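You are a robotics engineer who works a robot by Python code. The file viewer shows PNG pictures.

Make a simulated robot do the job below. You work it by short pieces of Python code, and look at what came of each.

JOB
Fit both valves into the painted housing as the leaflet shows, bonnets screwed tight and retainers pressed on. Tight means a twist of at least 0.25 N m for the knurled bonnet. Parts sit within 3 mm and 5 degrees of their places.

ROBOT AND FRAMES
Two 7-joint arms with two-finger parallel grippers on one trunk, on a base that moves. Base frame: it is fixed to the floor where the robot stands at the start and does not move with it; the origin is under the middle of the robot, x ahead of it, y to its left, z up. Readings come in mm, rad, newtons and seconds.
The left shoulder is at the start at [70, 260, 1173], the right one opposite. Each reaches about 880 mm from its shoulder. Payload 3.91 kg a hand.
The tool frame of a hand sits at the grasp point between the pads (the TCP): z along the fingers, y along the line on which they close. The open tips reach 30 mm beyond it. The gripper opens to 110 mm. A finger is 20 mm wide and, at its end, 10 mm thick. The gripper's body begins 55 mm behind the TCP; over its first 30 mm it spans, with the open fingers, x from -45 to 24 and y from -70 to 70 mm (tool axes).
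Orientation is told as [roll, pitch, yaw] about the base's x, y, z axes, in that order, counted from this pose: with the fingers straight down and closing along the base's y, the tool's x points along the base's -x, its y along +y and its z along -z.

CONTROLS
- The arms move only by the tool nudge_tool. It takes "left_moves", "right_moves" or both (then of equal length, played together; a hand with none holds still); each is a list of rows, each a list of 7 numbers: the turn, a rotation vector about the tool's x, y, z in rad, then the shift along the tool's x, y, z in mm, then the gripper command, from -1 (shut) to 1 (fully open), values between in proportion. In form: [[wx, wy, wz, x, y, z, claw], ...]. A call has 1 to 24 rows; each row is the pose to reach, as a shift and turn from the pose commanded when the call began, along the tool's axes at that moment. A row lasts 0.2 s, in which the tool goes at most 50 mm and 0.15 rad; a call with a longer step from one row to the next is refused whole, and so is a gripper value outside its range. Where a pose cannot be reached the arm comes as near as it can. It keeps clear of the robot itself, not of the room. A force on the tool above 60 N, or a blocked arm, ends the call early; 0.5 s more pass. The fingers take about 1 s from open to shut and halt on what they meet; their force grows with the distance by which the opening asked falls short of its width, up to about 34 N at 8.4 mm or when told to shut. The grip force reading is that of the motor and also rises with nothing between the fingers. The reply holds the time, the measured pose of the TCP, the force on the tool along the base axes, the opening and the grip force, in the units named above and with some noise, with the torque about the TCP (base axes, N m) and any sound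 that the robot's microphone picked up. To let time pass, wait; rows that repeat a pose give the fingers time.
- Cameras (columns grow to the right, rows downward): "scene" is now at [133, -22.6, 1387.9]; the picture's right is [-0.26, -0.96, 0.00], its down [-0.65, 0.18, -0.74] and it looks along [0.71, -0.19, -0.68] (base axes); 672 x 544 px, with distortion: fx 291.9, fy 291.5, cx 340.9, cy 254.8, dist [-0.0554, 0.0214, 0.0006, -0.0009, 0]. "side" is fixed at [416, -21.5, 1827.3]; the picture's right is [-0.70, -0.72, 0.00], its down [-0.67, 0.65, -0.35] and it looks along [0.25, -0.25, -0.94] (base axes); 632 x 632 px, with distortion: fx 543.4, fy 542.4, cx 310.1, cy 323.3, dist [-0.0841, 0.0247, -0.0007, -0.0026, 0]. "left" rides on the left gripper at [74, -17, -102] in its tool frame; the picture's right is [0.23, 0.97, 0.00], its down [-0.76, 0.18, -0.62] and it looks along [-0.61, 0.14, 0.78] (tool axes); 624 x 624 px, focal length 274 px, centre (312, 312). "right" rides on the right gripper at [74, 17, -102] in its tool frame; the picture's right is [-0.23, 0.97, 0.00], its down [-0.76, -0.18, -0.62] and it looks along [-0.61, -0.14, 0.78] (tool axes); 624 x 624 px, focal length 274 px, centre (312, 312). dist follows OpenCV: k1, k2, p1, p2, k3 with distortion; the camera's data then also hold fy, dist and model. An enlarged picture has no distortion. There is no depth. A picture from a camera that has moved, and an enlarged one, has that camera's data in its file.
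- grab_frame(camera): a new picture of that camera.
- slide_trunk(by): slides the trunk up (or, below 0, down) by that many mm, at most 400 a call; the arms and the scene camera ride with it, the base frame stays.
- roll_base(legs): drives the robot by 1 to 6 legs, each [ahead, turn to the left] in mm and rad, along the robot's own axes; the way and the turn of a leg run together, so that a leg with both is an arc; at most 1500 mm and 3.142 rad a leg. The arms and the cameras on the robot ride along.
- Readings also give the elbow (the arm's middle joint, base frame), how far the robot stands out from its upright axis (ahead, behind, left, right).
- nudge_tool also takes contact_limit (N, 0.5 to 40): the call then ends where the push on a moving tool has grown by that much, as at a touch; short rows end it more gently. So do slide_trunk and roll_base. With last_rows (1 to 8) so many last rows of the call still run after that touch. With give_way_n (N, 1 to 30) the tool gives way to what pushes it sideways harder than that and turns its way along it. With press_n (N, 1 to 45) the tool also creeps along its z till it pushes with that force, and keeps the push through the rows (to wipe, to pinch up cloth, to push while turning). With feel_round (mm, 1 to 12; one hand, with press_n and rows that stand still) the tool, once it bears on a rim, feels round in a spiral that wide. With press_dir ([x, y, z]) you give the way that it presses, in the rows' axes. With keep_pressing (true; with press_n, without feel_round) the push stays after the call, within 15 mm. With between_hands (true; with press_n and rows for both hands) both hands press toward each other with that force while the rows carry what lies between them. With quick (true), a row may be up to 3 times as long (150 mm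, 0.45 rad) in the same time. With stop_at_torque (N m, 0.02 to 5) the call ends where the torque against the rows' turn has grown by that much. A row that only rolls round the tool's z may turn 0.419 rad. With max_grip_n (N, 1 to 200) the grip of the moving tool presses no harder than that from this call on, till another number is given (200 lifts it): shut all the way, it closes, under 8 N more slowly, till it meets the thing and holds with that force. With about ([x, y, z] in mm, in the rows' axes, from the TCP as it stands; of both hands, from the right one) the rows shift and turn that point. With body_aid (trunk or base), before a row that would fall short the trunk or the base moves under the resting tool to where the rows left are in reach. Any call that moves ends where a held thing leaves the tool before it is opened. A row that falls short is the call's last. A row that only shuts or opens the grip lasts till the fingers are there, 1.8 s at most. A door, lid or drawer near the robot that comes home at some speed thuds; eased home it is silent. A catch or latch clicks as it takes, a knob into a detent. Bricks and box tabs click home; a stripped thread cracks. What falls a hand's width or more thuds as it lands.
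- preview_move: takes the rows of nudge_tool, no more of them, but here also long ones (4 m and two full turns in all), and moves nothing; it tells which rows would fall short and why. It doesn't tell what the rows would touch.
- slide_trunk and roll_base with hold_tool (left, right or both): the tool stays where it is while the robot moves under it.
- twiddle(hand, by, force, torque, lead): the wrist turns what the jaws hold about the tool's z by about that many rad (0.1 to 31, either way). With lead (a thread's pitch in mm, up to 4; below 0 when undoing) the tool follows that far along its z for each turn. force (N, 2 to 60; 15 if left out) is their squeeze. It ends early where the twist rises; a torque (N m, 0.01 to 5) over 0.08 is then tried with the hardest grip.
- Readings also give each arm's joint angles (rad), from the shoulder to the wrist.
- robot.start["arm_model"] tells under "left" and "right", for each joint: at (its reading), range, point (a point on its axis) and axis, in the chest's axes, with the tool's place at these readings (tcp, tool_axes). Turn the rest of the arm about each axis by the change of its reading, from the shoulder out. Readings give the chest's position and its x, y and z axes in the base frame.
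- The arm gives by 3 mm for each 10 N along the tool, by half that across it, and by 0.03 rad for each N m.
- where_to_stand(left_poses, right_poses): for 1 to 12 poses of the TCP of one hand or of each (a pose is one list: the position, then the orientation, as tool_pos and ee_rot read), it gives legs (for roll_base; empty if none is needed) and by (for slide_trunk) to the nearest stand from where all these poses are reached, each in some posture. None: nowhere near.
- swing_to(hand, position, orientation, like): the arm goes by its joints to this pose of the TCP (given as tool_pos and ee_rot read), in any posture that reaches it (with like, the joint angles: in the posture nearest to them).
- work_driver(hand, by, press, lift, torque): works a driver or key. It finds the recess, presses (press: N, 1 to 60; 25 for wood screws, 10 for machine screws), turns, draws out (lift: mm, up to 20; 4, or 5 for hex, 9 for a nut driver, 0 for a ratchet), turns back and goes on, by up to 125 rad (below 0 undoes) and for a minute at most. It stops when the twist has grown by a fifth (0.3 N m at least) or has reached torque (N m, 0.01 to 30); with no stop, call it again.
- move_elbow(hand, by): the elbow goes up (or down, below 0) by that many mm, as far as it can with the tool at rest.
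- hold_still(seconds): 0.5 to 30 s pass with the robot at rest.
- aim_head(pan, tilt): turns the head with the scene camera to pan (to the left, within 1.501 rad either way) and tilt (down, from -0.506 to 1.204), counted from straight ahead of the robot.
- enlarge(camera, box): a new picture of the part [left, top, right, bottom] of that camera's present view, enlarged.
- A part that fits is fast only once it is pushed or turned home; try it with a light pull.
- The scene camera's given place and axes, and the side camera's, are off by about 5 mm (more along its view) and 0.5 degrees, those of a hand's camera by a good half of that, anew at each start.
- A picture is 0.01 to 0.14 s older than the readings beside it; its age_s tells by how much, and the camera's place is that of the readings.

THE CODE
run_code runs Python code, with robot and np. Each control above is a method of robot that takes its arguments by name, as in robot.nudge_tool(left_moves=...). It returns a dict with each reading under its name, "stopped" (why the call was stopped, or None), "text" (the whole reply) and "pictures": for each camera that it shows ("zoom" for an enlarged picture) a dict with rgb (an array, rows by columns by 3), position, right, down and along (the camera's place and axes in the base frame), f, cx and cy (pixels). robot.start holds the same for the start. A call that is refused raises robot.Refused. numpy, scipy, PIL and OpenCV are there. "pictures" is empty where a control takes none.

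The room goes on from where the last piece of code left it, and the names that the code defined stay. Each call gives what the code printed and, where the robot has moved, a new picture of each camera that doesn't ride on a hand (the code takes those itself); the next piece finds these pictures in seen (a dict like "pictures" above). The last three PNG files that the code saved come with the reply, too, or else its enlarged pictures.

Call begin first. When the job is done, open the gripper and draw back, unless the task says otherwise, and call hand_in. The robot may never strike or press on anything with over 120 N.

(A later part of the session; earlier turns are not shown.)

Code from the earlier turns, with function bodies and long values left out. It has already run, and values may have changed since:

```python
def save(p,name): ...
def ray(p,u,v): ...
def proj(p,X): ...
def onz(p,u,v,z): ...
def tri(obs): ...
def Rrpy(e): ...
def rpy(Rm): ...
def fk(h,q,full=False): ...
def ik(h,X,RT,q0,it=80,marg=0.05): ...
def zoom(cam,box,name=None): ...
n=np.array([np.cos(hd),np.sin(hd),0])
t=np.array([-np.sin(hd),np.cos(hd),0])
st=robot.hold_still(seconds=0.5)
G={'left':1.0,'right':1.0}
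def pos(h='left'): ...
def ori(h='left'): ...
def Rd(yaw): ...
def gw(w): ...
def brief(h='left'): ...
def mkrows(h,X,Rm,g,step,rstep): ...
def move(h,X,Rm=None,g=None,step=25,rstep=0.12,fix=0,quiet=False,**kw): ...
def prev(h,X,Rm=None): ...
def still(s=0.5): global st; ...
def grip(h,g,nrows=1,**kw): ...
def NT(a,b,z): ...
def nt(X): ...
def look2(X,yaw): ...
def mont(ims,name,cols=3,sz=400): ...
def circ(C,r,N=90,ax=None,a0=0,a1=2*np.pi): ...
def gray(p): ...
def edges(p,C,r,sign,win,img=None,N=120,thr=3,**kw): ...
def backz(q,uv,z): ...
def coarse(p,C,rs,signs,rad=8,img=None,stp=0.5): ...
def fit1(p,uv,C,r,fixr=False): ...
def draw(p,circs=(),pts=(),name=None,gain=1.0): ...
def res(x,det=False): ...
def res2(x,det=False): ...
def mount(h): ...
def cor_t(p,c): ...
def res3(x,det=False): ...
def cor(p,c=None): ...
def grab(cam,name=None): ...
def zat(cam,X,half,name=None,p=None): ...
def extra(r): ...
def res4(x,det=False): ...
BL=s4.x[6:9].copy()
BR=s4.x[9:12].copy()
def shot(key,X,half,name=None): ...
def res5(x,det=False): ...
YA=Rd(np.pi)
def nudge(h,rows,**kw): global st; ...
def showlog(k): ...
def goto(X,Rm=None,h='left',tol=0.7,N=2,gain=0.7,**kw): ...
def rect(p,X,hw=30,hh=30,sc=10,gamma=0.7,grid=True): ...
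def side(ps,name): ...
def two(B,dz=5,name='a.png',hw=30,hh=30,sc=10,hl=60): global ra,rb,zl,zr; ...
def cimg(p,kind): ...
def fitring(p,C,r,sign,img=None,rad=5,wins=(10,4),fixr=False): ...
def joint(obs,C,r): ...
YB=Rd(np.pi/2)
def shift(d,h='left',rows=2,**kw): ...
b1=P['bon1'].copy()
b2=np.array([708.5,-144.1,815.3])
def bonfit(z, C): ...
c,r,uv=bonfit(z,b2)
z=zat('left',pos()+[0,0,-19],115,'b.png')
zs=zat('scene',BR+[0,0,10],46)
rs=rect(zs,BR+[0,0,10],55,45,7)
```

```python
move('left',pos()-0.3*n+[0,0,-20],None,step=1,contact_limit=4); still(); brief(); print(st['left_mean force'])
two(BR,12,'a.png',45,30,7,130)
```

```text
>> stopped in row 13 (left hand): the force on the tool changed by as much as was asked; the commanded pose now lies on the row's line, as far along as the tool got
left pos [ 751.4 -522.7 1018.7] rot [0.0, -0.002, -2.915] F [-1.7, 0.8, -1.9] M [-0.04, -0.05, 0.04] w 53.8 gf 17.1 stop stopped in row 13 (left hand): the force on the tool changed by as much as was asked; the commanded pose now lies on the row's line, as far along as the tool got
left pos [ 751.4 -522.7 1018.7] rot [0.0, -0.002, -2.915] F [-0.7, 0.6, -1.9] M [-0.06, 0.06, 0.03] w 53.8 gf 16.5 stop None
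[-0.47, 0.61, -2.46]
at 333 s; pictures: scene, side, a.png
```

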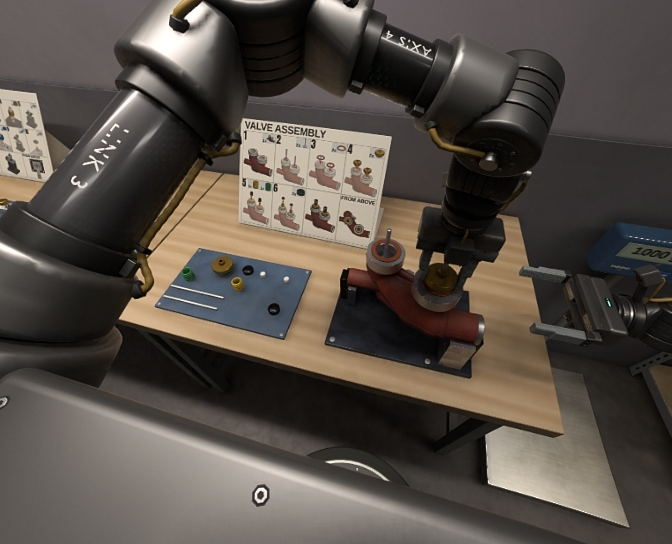

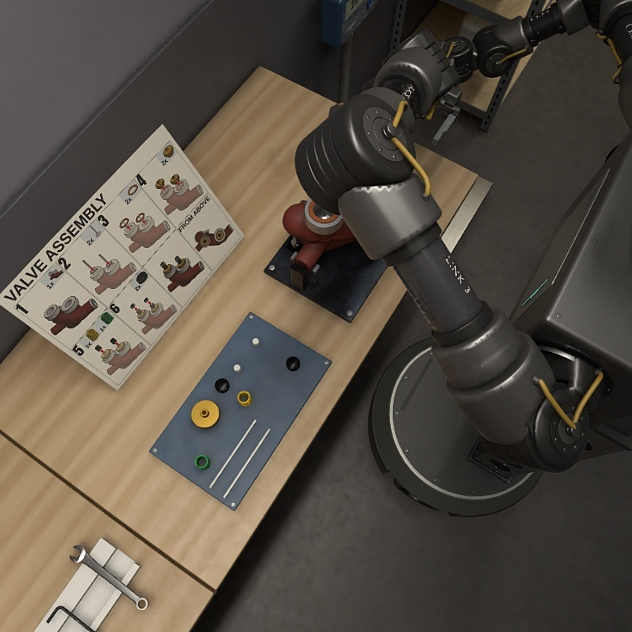

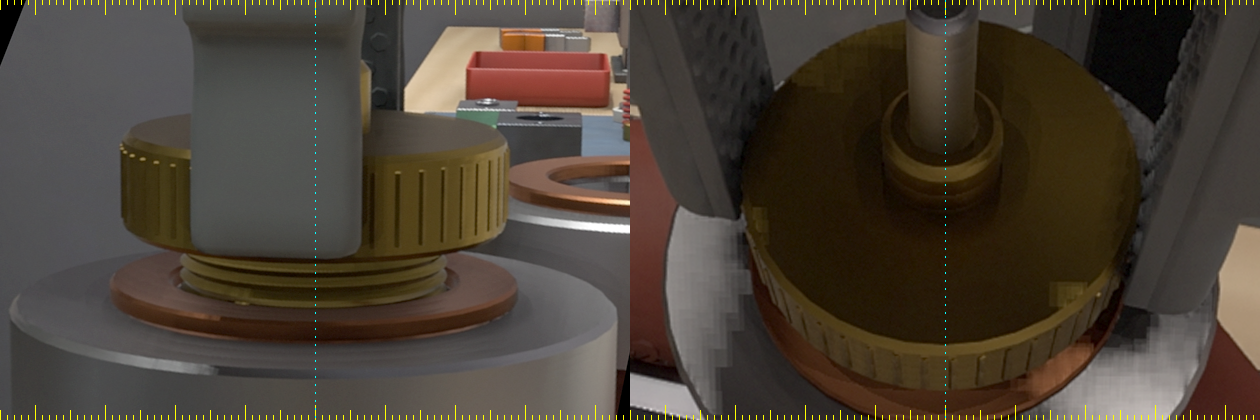

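```python
def twid(**kw):
    global st
    st=robot.twiddle(hand='left',**kw); extra(st); brief(); G['left']=gw(st['left_gripper_width'])
twid(by=6.3,force=15,lead=2)
print(st['left_joint angles'])
two(BR,12,'a.png',45,30,7,130)
```

```text
>> fingers rolled: 6.301 | strokes: 5
left pos [ 750.8 -522.  1016.5] rot [0.006, -0.001, -2.927] F [0.8, 0.5, 0.5] M [0.01, 0.02, 0.0] w 68.7 gf 0.1 stop None
[1.946, -0.157, -1.716, 1.559, -1.363, 0.374, 0.14]
at 360 s; pictures: scene, side, a.png
```

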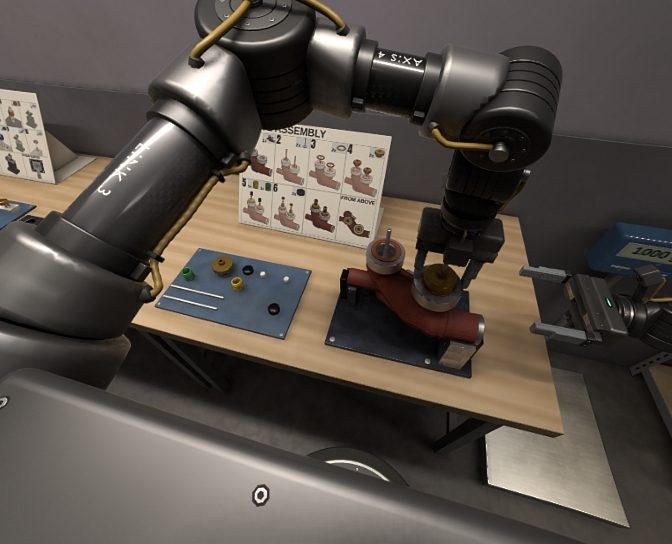

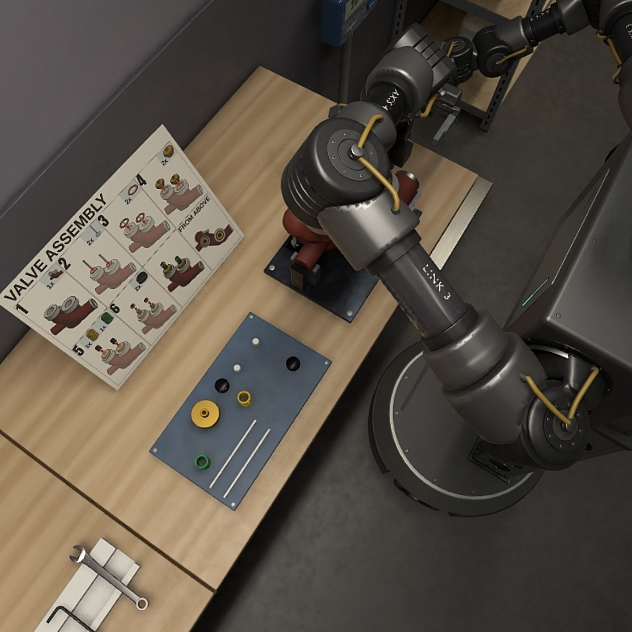

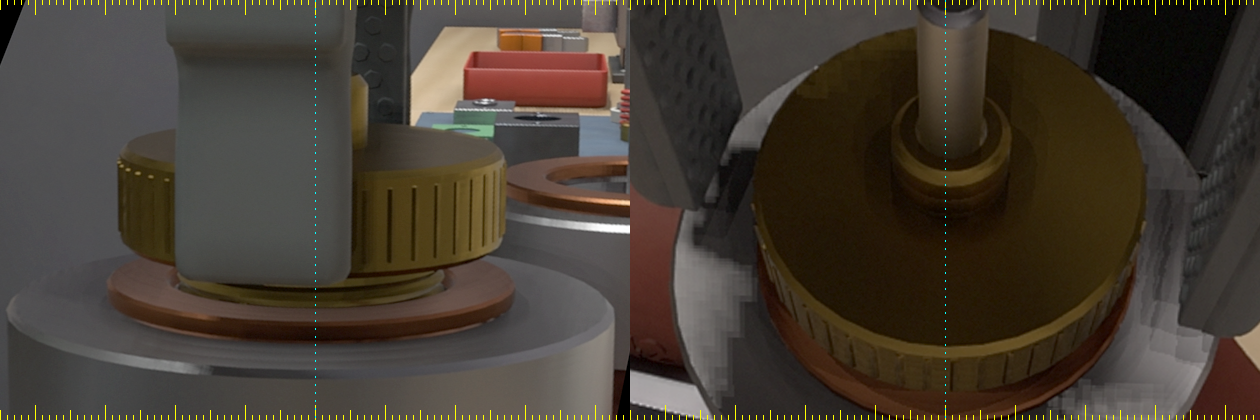

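```python
def zat_depth(rp,u,v,B,near):
    o,d=ray(rp,u,v); hdir=np.array([rp['along'][0],rp['along'][1],0]); hdir/=np.linalg.norm(hdir)
    s=((B-o)@hdir-near)/(d@hdir); return (o+s*d)[2]
print('finger',zat_depth(ra,260,283,BR,42),'knurl bottom',zat_depth(ra,352,272,BR,26),'gasket top',zat_depth(ra,315,322,BR,28.5),'boss',zat_depth(ra,315,369,BR,42.5))
shift([0,0,1.5])
twid(by=12.6,force=15,lead=2)
two(BR,12,'a.png',45,30,7,130)
```

```text
finger 986.4112921560306 knurl bottom 984.5471626081843 gasket top 978.4253112624008 boss 975.6741150391758
left pos [ 749.7 -522.7 1018.6] rot [0.006, -0.002, -2.929] F [0.2, 0.3, 0.7] M [0.04, 0.0, 0.03] w 68.7 gf 0.1 stop None
  >> fingers rolled: 12.601 | strokes: 6
left pos [ 751.9 -521.8 1013.7] rot [0.01, -0.005, -2.978] F [0.0, -0.4, -0.2] M [0.02, 0.0, -0.01] w 68.6 gf 0.1 stop None
at 408 s; pictures: scene, side, a.png
```

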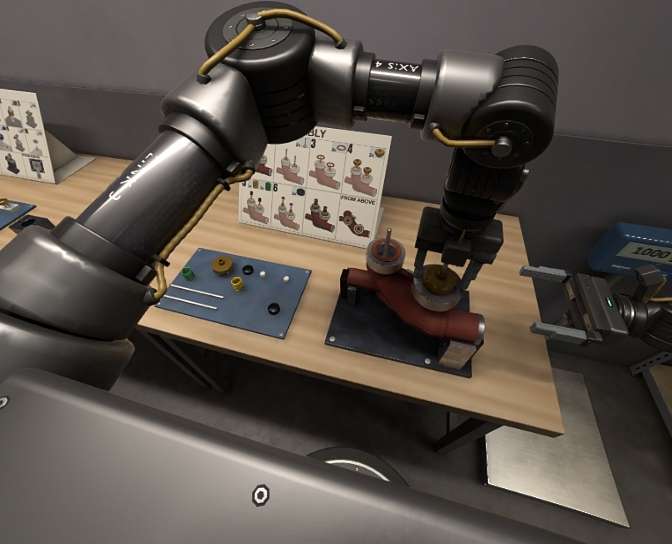

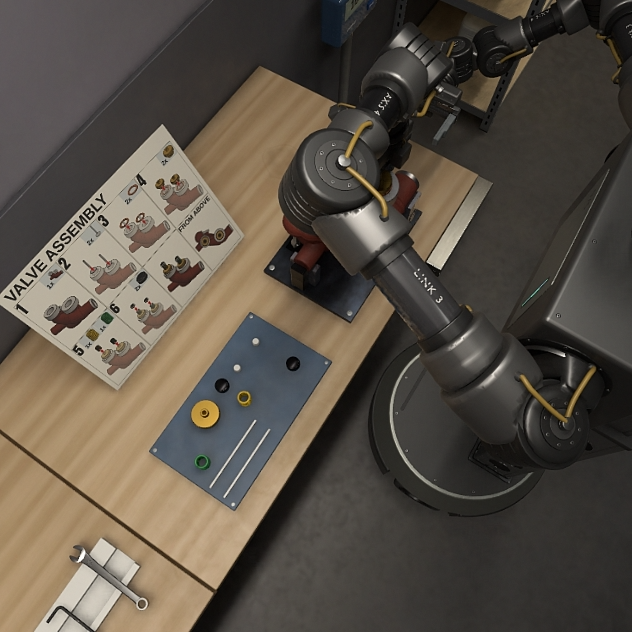

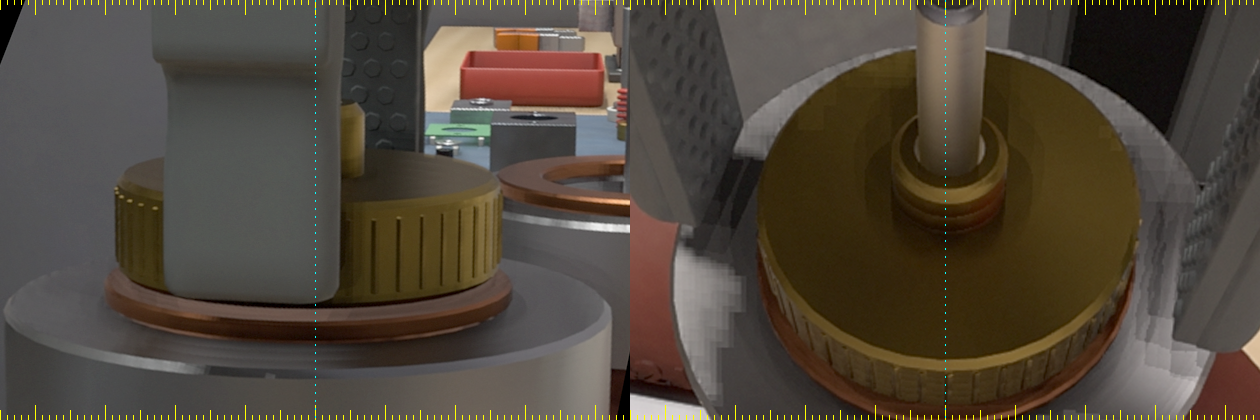

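```python
twid(by=12.6,force=15,lead=2,torque=0.45)
two(BR,12,'a.png',45,30,7,130)
```

```text
>> fingers rolled: 3.473 | strokes: 4 | stopped: the twist at the wrist rose to the torque asked for
left pos [ 752.3 -522.9 1011.9] rot [0.006, 0.003, 2.934] F [0.3, -0.1, -0.4] M [-0.03, 0.0, 0.0] w 68.1 gf 0.0 stop the twist at the wrist rose to the torque asked for
at 433 s; pictures: scene, side, a.png
```

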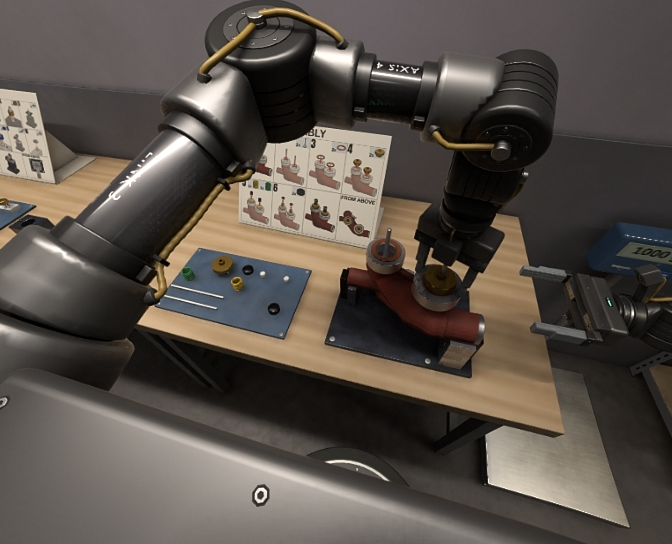

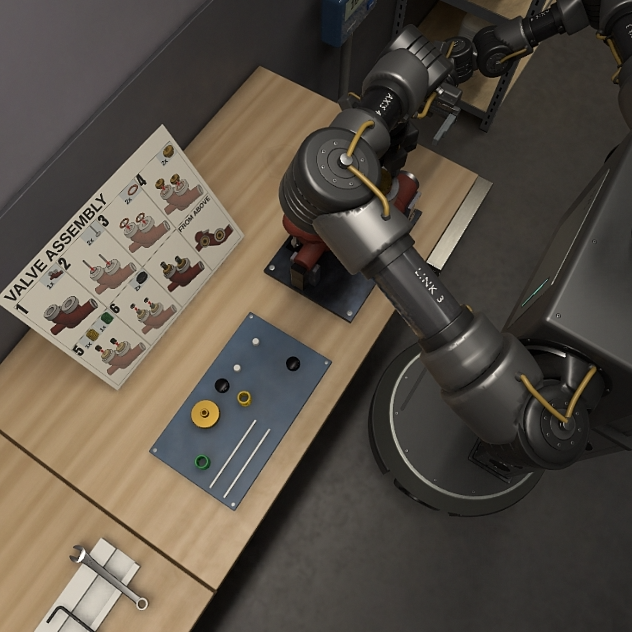

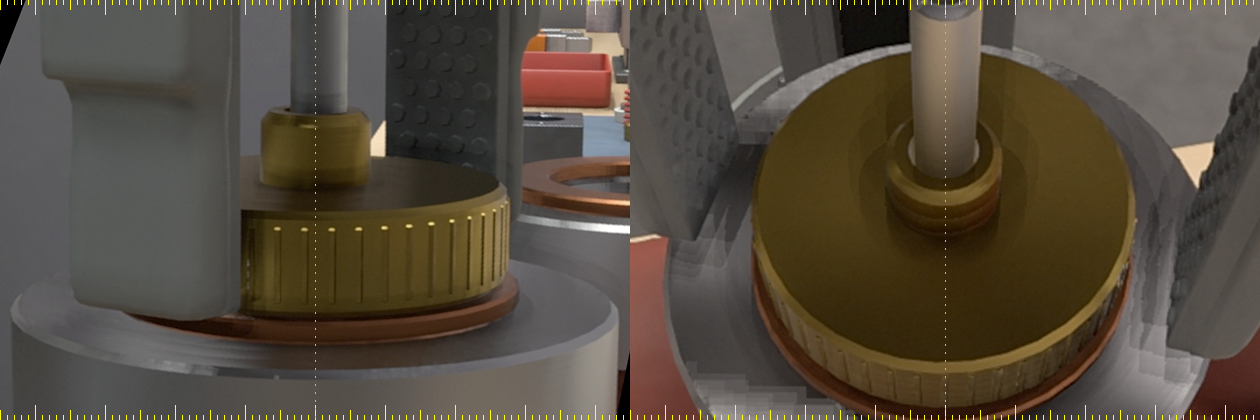

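```python
def torquecheck(lim=0.40):
    m0=np.mean([still()['left_moment'][2] for i in range(3)])
    grip('left',-1,max_grip_n=200); still(); y0=st['left_ee_rot'][2]
    for i in range(14):
        nudge('left',[[0,0,0.008,0,0,0,-1]]*2)
        m=st['left_moment'][2]-m0; print(i,round(m,2),round(st['left_ee_rot'][2]-y0,3),st['left_wrist_force'])
        if abs(m)>=lim: break
    still(); print('held',round(st['left_moment'][2]-m0,2))
    grip('left',gw(72),nrows=4)
torquecheck()
```

```text
left pos [ 752.2 -522.7 1011.8] rot [0.007, 0.003, 2.934] F [-1.2, -1.0, 0.4] M [0.15, 0.01, -0.03] w 52.8 gf 33.8 stop None
0 0.32 -0.001 [0.5, -0.4, 0.1]
1 0.48 -0.001 [0.3, -2.4, 0.0]
held 0.45
left pos [ 751.9 -520.4 1012.1] rot [0.008, 0.003, 2.923] F [-0.3, -0.5, -0.1] M [-0.01, -0.01, -0.01] w 72.0 gf 0.0 stop None
at 439 s; pictures: scene, side
```

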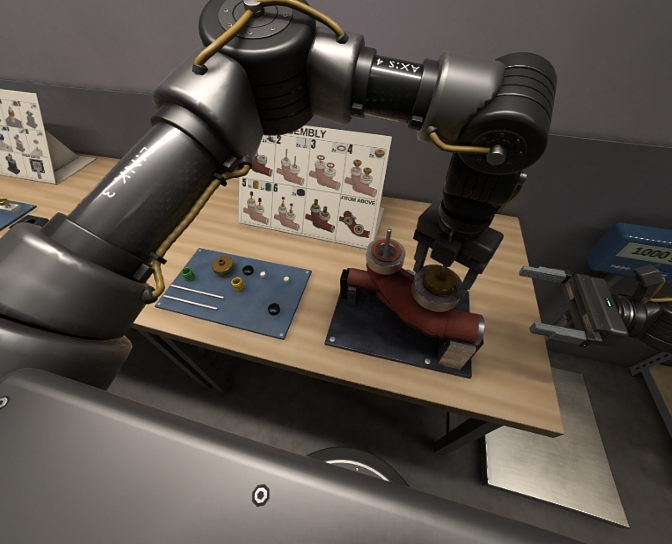

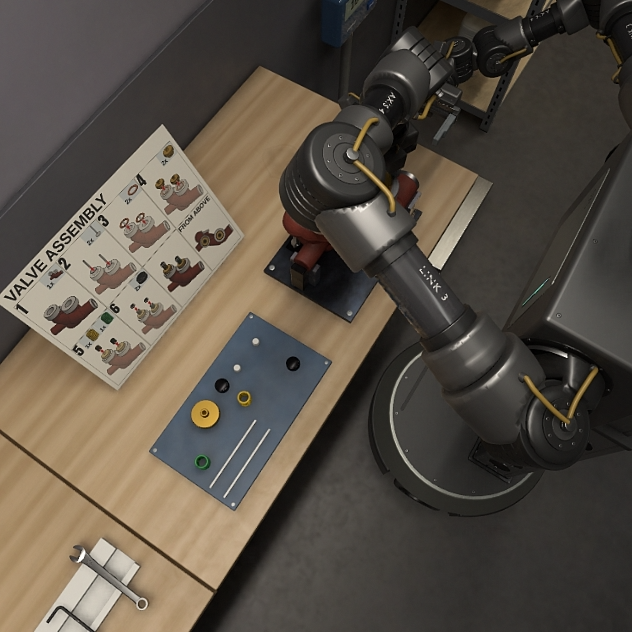

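```python
move('left',pos()+[0,0,85],None,step=10,contact_limit=5)
goto([b1[0],b1[1],1095],YB,step=25,N=0)
goto([b1[0],b1[1],880],YB,step=15,contact_limit=4); still()
b1=np.array([b1[0],b1[1],815.3])
z=zat('left',b1,100); c,r,uv=bonfit(z,b1); print(c,r,len(uv),'rel',nt(c-pos()))
draw(z,[(c,r)],uv,name='a.png')
assert len(uv)>70 and abs(r-26.7)<0.6
b1[:2]=c[:2]
goto([b1[0],b1[1],834],None,step=8,contact_limit=3,g=gw(72)); still()
z=zat('left',b1,115); c,r,uv=bonfit(z,b1); print(c,r,len(uv),'rel',nt(c-pos()))
draw(z,[(c,r)],uv,name='b.png')
```

```text
left pos [ 752.7 -520.6 1096.1] rot [0.008, 0.003, 2.924] F [0.4, -0.3, 0.2] M [0.01, 0.0, 0.01] w 72.0 gf 0.0 stop None
left pos [ 692.4  -14.8 1095.5] rot [0.002, -0.003, 1.791] F [0.1, -0.4, 0.7] M [0.02, 0.0, 0.0] w 72.0 gf 0.1 stop None
left pos [689.6 -13.  880.6] rot [0.002, -0.003, 1.793] F [-0.7, -0.3, 0.2] M [-0.03, 0.03, 0.01] w 72.0 gf 0.1 stop None
[690.55 -12.98 814.  ] 26.829628234159042 112 rel [  0.97  -0.   -66.5 ]
left pos [691.1 -12.9 834.4] rot [0.002, -0.003, 1.791] F [0.2, -0.1, 0.5] M [0.0, -0.02, 0.01] w 72.0 gf 0.0 stop None
[691.09 -13.23 814.  ] 26.696326408582784 107 rel [ -0.08  -0.32 -20.4 ]
at 463 s; pictures: scene, side, a.png, b.png
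```

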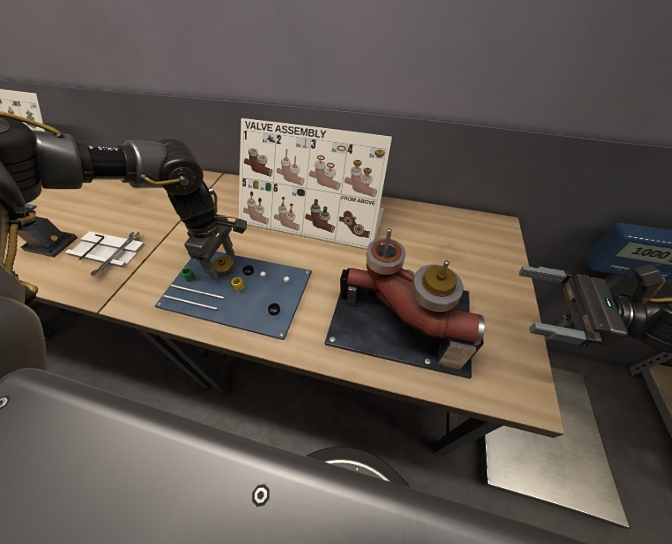

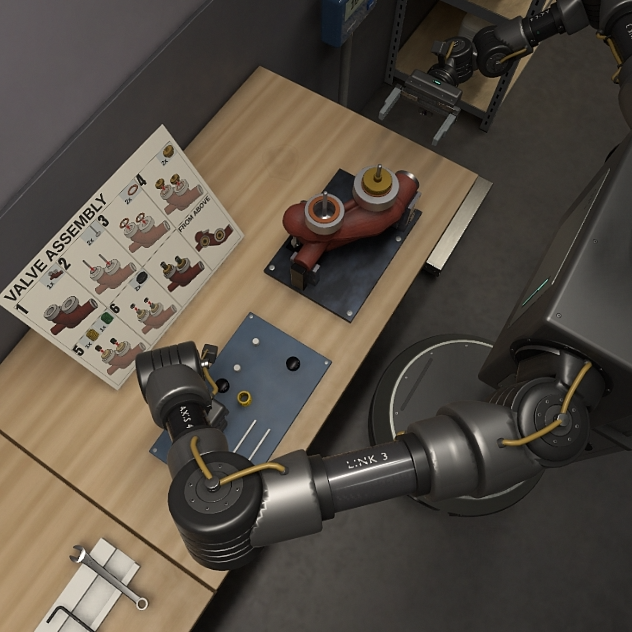

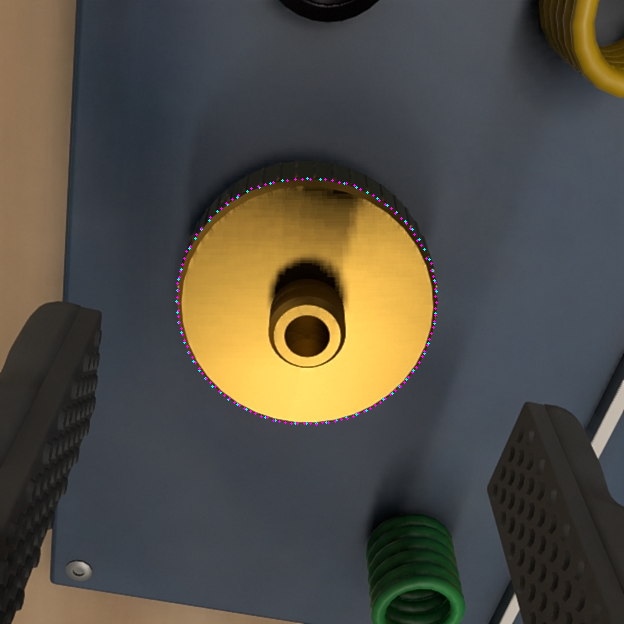

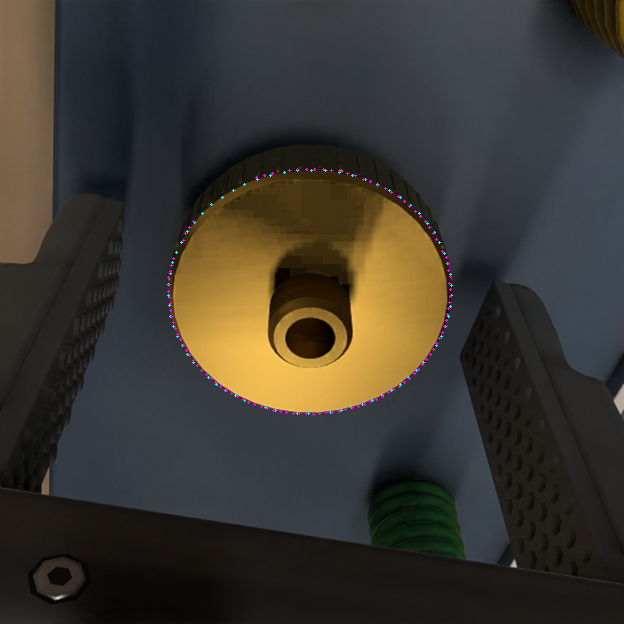

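```python
grip('left',-1,max_grip_n=18); still(); brief()
zgrip=pos()[2]
move('left',pos()+[0,0,40],None,step=5); still(); brief()
assert 50<st['left_gripper_width']<57
goto([pos()[0],pos()[1],1115],YA,step=20,N=0)
goto([BL[0],BL[1],1115],YA,step=20)
goto([BL[0],BL[1],1086],YA,step=8,contact_limit=2.5); still()
two(BL+[0,0,58],0,'a.png',35,40,9,110)
zs=zat('scene',BL+[0,0,45],46); rs=rect(zs,BL+[0,0,40],45,60,6); side([rs],'b.png')
```

```text
left pos [691.2 -12.6 834.5] rot [0.002, 0.0, 1.795] F [-0.9, 0.2, 0.2] M [-0.03, 0.0, 0.03] w 52.2 gf 15.4 stop None
left pos [691.2 -12.6 834.5] rot [0.002, 0.0, 1.793] F [-0.6, 0.5, 0.3] M [-0.02, 0.01, 0.02] w 52.2 gf 16.2 stop None
left pos [691.  -13.6 873.9] rot [0.004, -0.002, 1.793] F [-0.4, 0.5, -3.0] M [-0.01, -0.02, 0.0] w 52.2 gf 15.9 stop None
left pos [691.1 -13.5 873.7] rot [0.004, -0.002, 1.793] F [-0.1, 0.1, -4.1] M [0.04, 0.01, -0.03] w 52.2 gf 16.2 stop None
left pos [ 690.6  -10.3 1114.1] rot [0.006, 0.001, -2.907] F [0.9, 0.0, -4.1] M [-0.01, 0.01, -0.02] w 52.2 gf 15.9 stop None
left pos [ 779.2 -414.4 1114.9] rot [0.004, 0.001, -2.909] F [-0.3, 0.3, -3.4] M [-0.04, 0.04, -0.03] w 52.2 gf 16.1 stop None
left pos [ 779.8 -413.6 1087.2] rot [0.004, 0.001, -2.909] F [0.0, 0.0, -3.4] M [-0.04, 0.0, -0.04] w 52.2 gf 16.0 stop None
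at 480 s; pictures: scene, side, a.png, b.png
```

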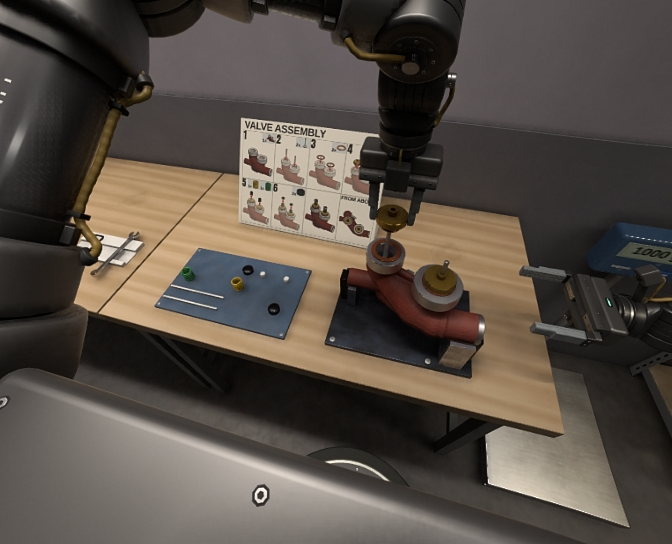

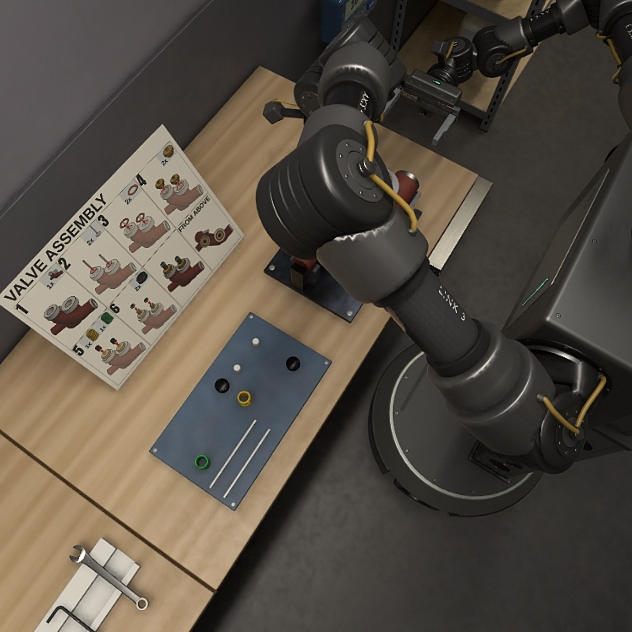

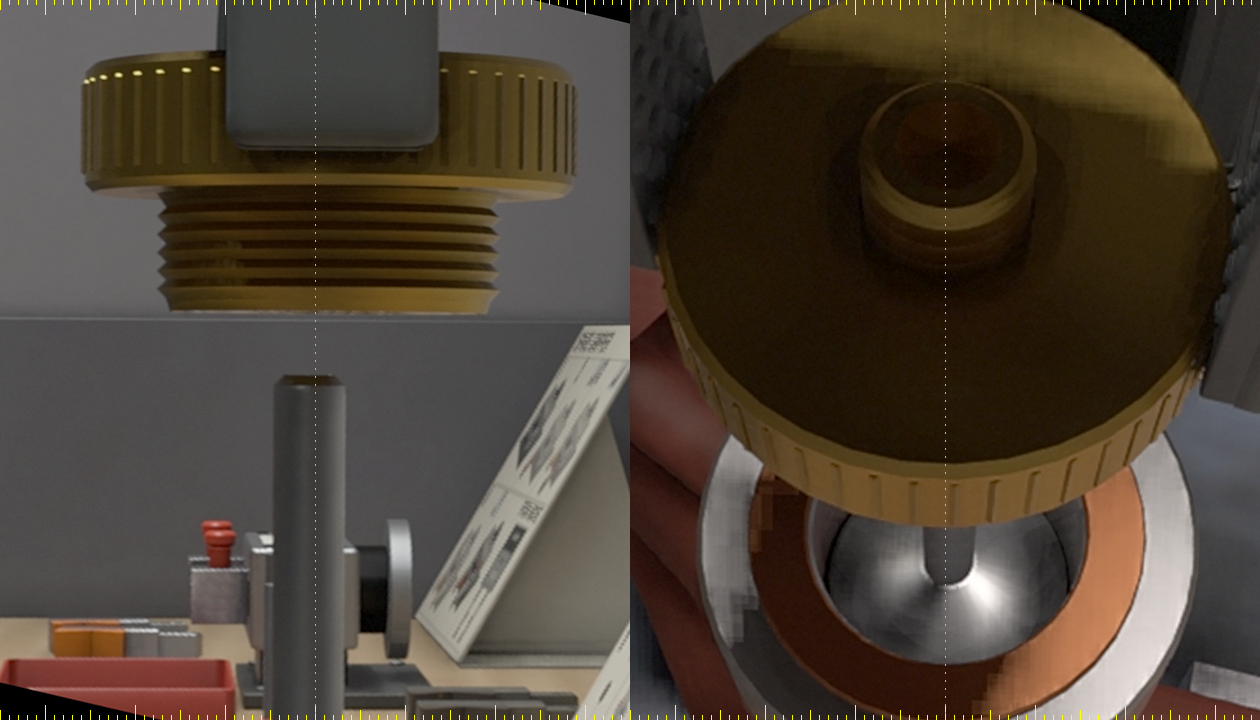

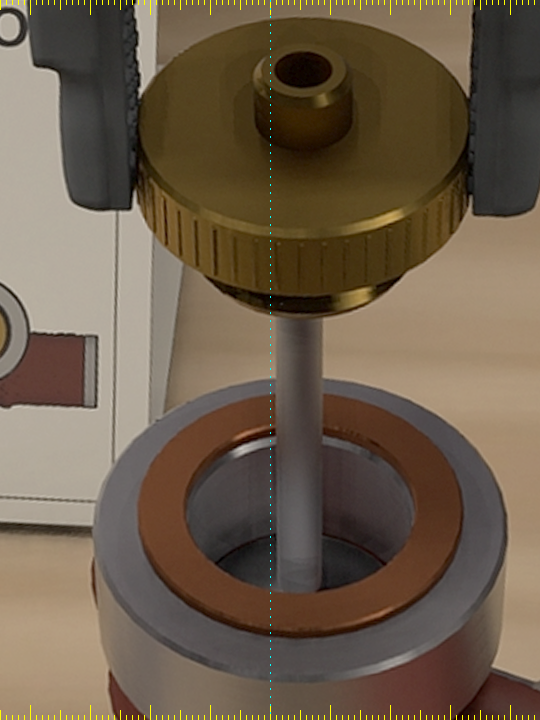

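```python
move('left',pos()-1.9*n-0.2*t+[0,0,-4],None,step=1.5,contact_limit=2.5); still()
two(BL+[0,0,58],0,'a.png',35,40,9,110)
```

```text
left pos [ 776.6 -414.4 1084.2] rot [0.004, 0.001, -2.909] F [0.1, -0.3, -4.0] M [-0.01, 0.0, -0.01] w 52.2 gf 16.4 stop None
at 482 s; pictures: scene, side, a.png
```

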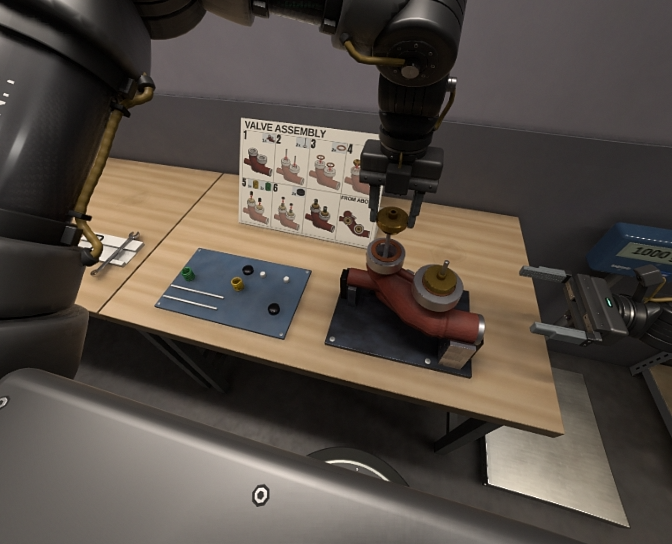

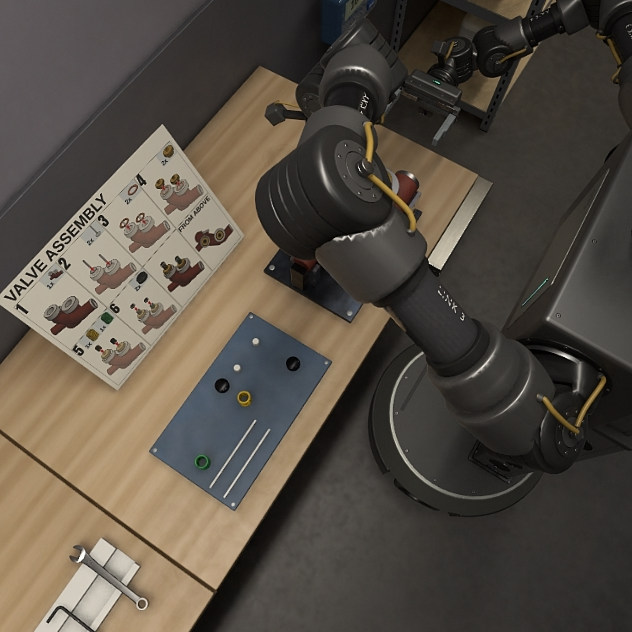

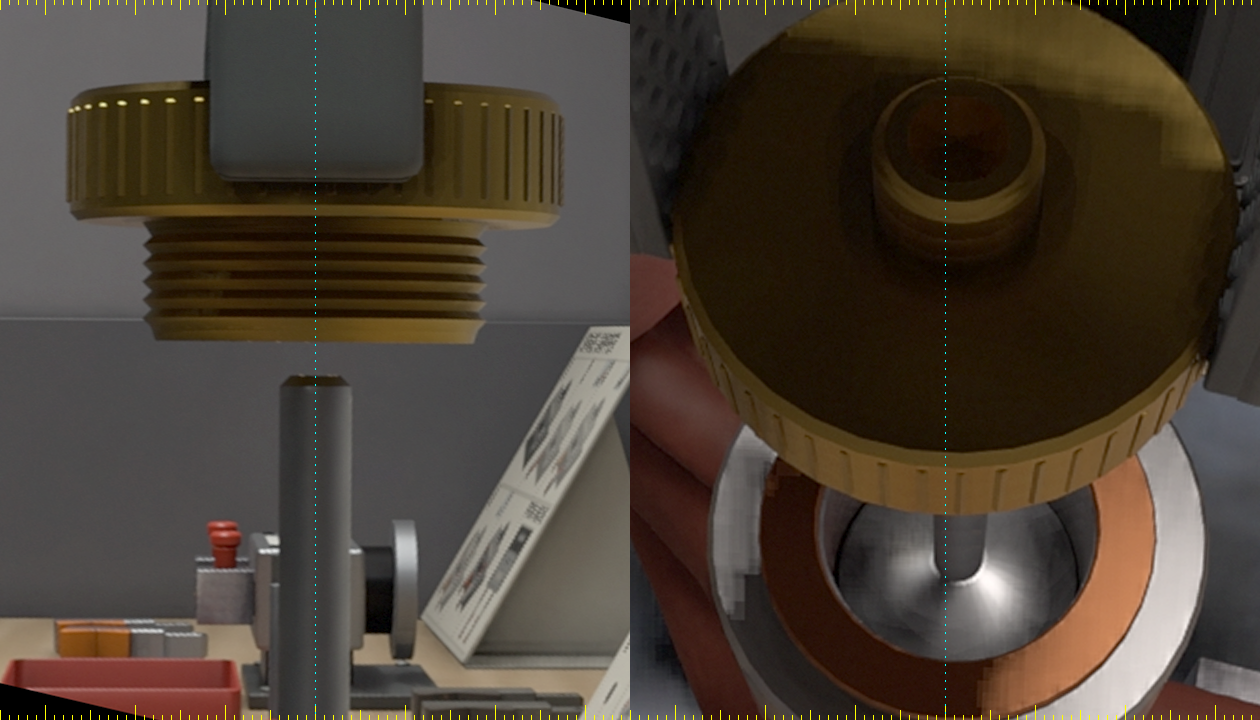

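```python
move('left',[pos()[0],pos()[1],1029]+0.3*n,None,step=3,contact_limit=2.5); still(); brief()
two(BL,12,'a.png',45,30,7,130)
zs=zat('scene',BL+[0,0,10],46); rs=rect(zs,BL+[0,0,10],50,45,7); side([rs],'b.png')
```

```text
left pos [ 776.8 -414.2 1027.2] rot [0.004, 0.001, -2.909] F [0.2, 1.0, -3.9] M [-0.01, -0.02, 0.02] w 52.2 gf 16.4 stop None
left pos [ 776.7 -414.3 1027.4] rot [0.004, 0.001, -2.909] F [0.1, 0.3, -3.7] M [-0.04, -0.01, 0.0] w 52.2 gf 16.3 stop None
at 486 s; pictures: scene, side, a.png, b.png
```

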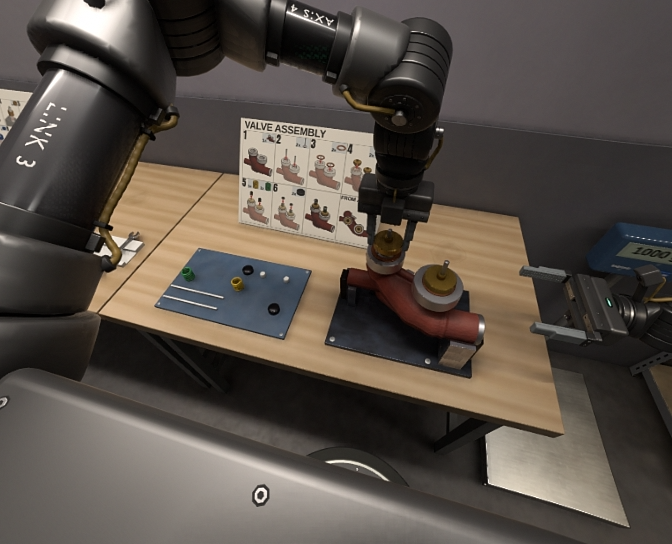

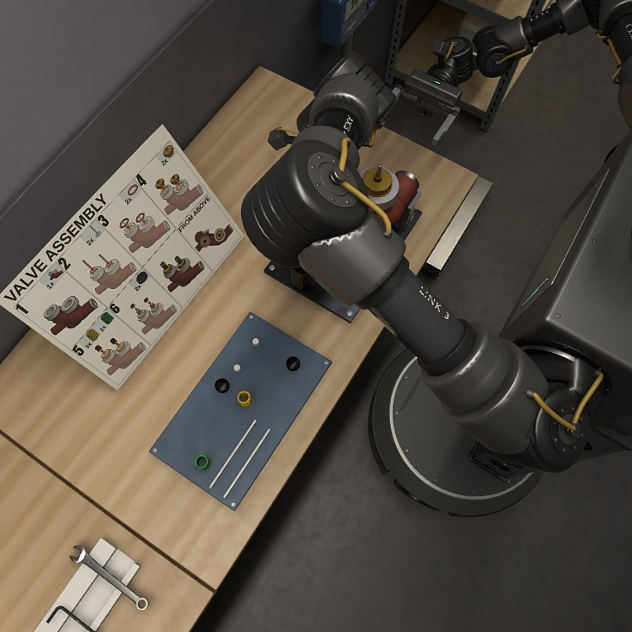

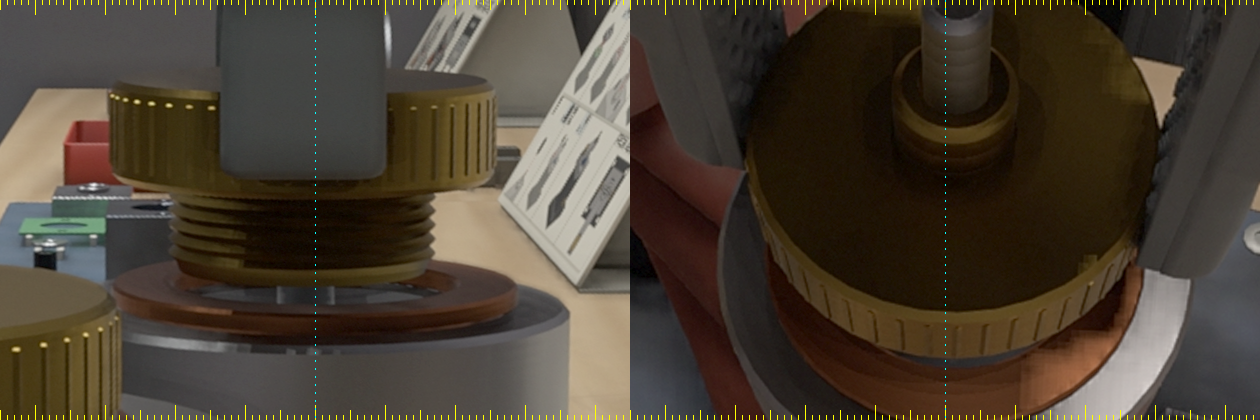

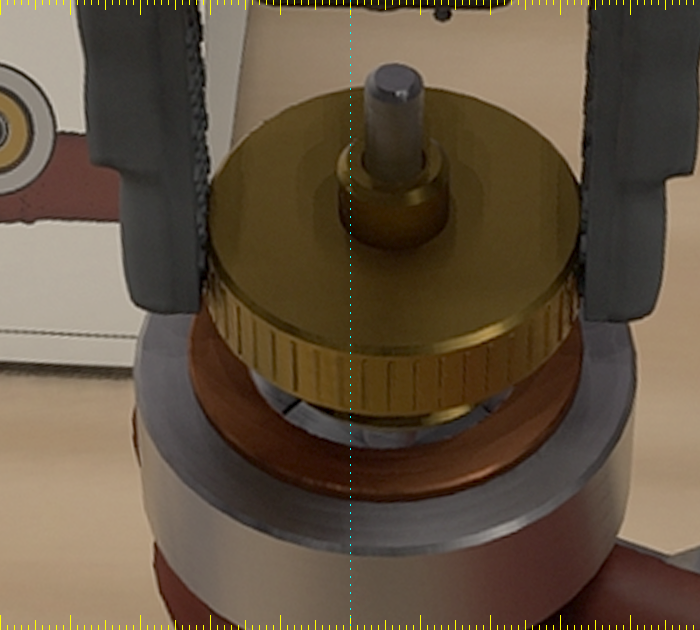

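```python
shift(1.3*n+0.6*t,contact_limit=3); still()
two(BL,12,'a.png',45,30,7,130)
zs=zat('scene',BL+[0,0,10],46); rs=rect(zs,BL+[0,0,10],50,45,7); side([rs],'b.png')
```

```text
left pos [ 779.3 -413.9 1026.9] rot [0.004, 0.0, -2.909] F [0.7, 0.2, -3.4] M [-0.01, -0.01, -0.03] w 52.2 gf 15.9 stop None
at 487 s; pictures: scene, side, a.png, b.png
```

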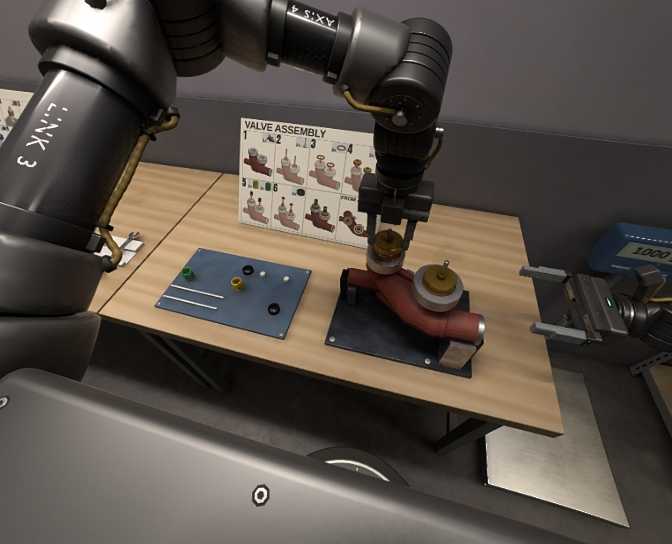

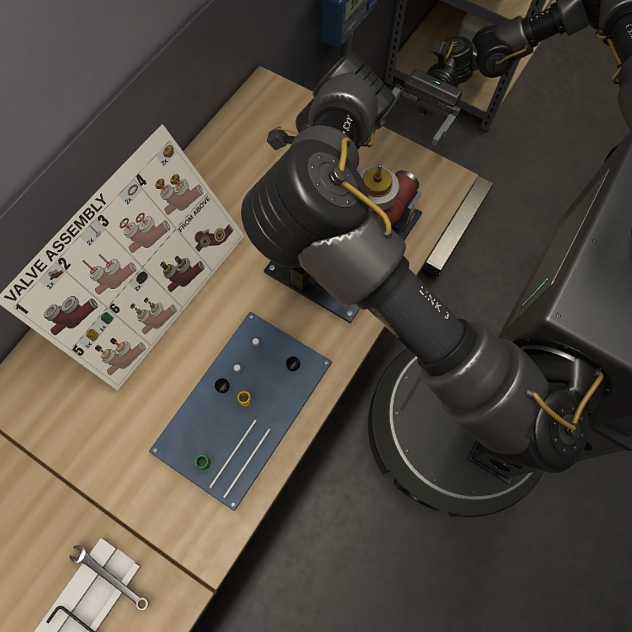

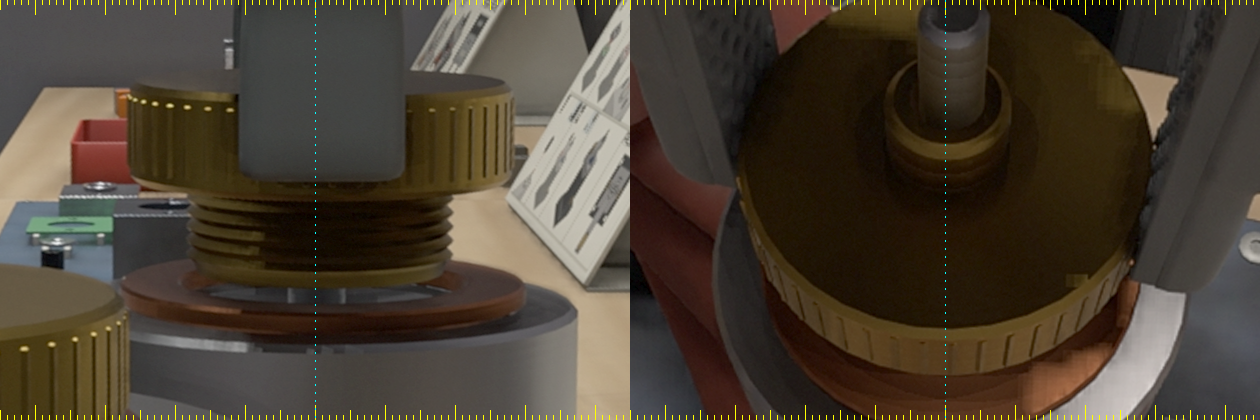

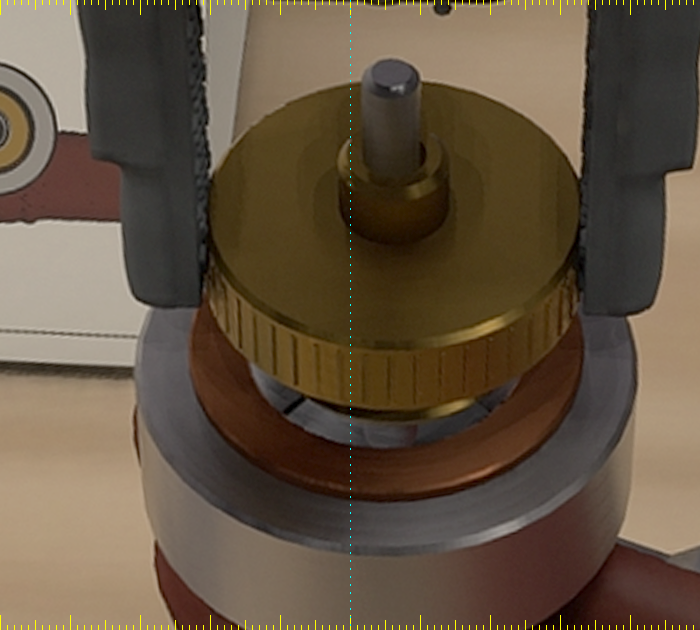

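```python
move('left',pos()+0.5*t+[0,0,-2],None,step=1,contact_limit=4)
if not st['stopped']: move('left',pos()+[0,0,-14],None,step=1,contact_limit=4)
still(); brief(); print(st['left_mean force'])
two(BL,12,'a.png',45,30,7,130)
```

```text
left pos [ 778.1 -413.5 1026.4] rot [0.004, 0.001, -2.909] F [-0.5, 0.3, -3.3] M [-0.03, 0.03, -0.01] w 52.2 gf 16.0 stop None
  >> stopped in row 9 (left hand): the force on the tool changed by as much as was asked; the commanded pose now lies on the row's line, as far along as the tool got
left pos [ 778.6 -411.7 1020. ] rot [0.003, 0.002, -2.911] F [0.2, -0.6, -3.8] M [0.16, 0.06, -0.01] w 52.1 gf 15.8 stop stopped in row 9 (left hand): the force on the tool changed by as much as was asked; the commanded pose now lies on the row's line, as far along as the tool got
left pos [ 778.6 -411.7 1020. ] rot [0.001, 0.001, -2.91] F [-1.3, -0.6, -0.7] M [-0.1, -0.07, -0.04] w 52.1 gf 15.1 stop None
[-1.37, -0.25, -2.08]
at 491 s; pictures: scene, side, a.png
```

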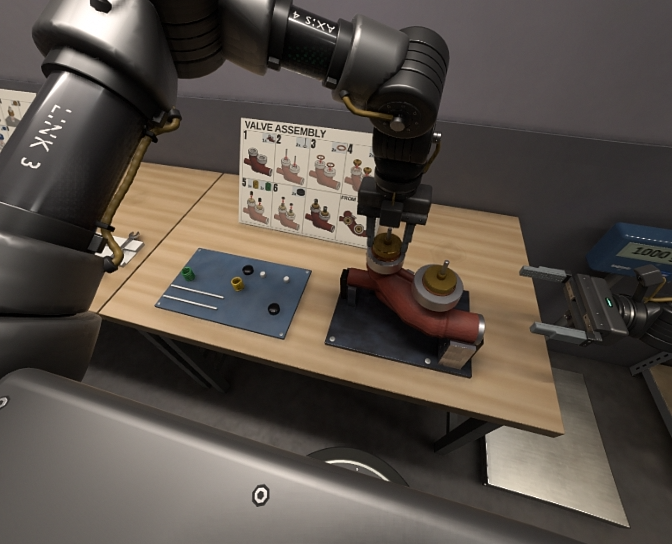

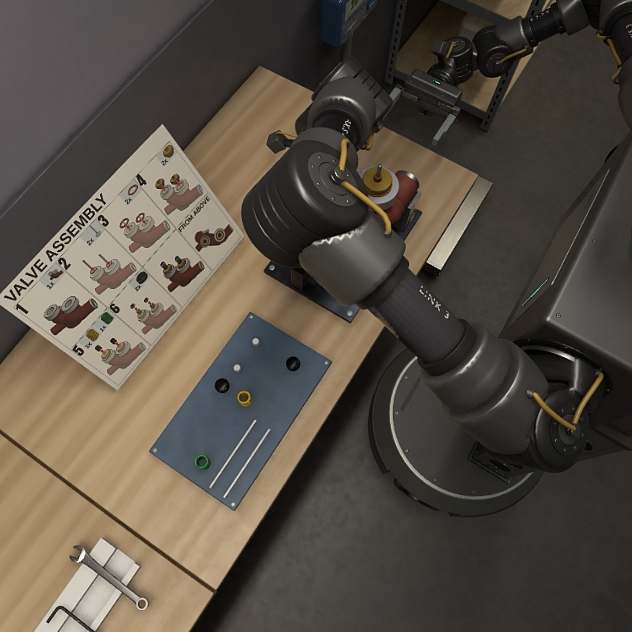

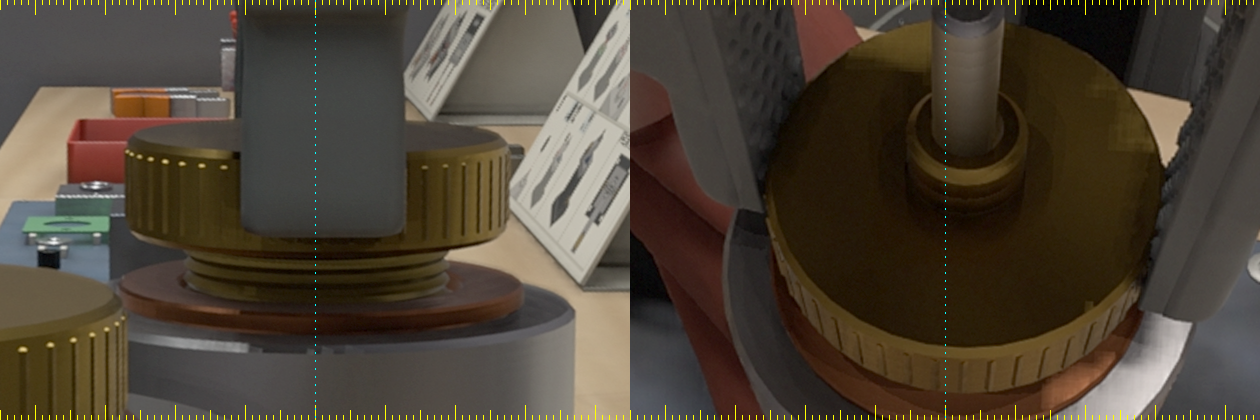

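```python
twid(by=6.3,force=15,lead=2)
two(BL,12,'a.png',45,30,7,130)
```

```text
>> fingers rolled: 6.301 | strokes: 4
left pos [ 779.4 -412.2 1017.5] rot [0.002, 0.006, -2.927] F [0.9, 0.4, -0.2] M [0.04, 0.0, 0.03] w 66.3 gf 0.1 stop None
at 518 s; pictures: scene, side, a.png
```

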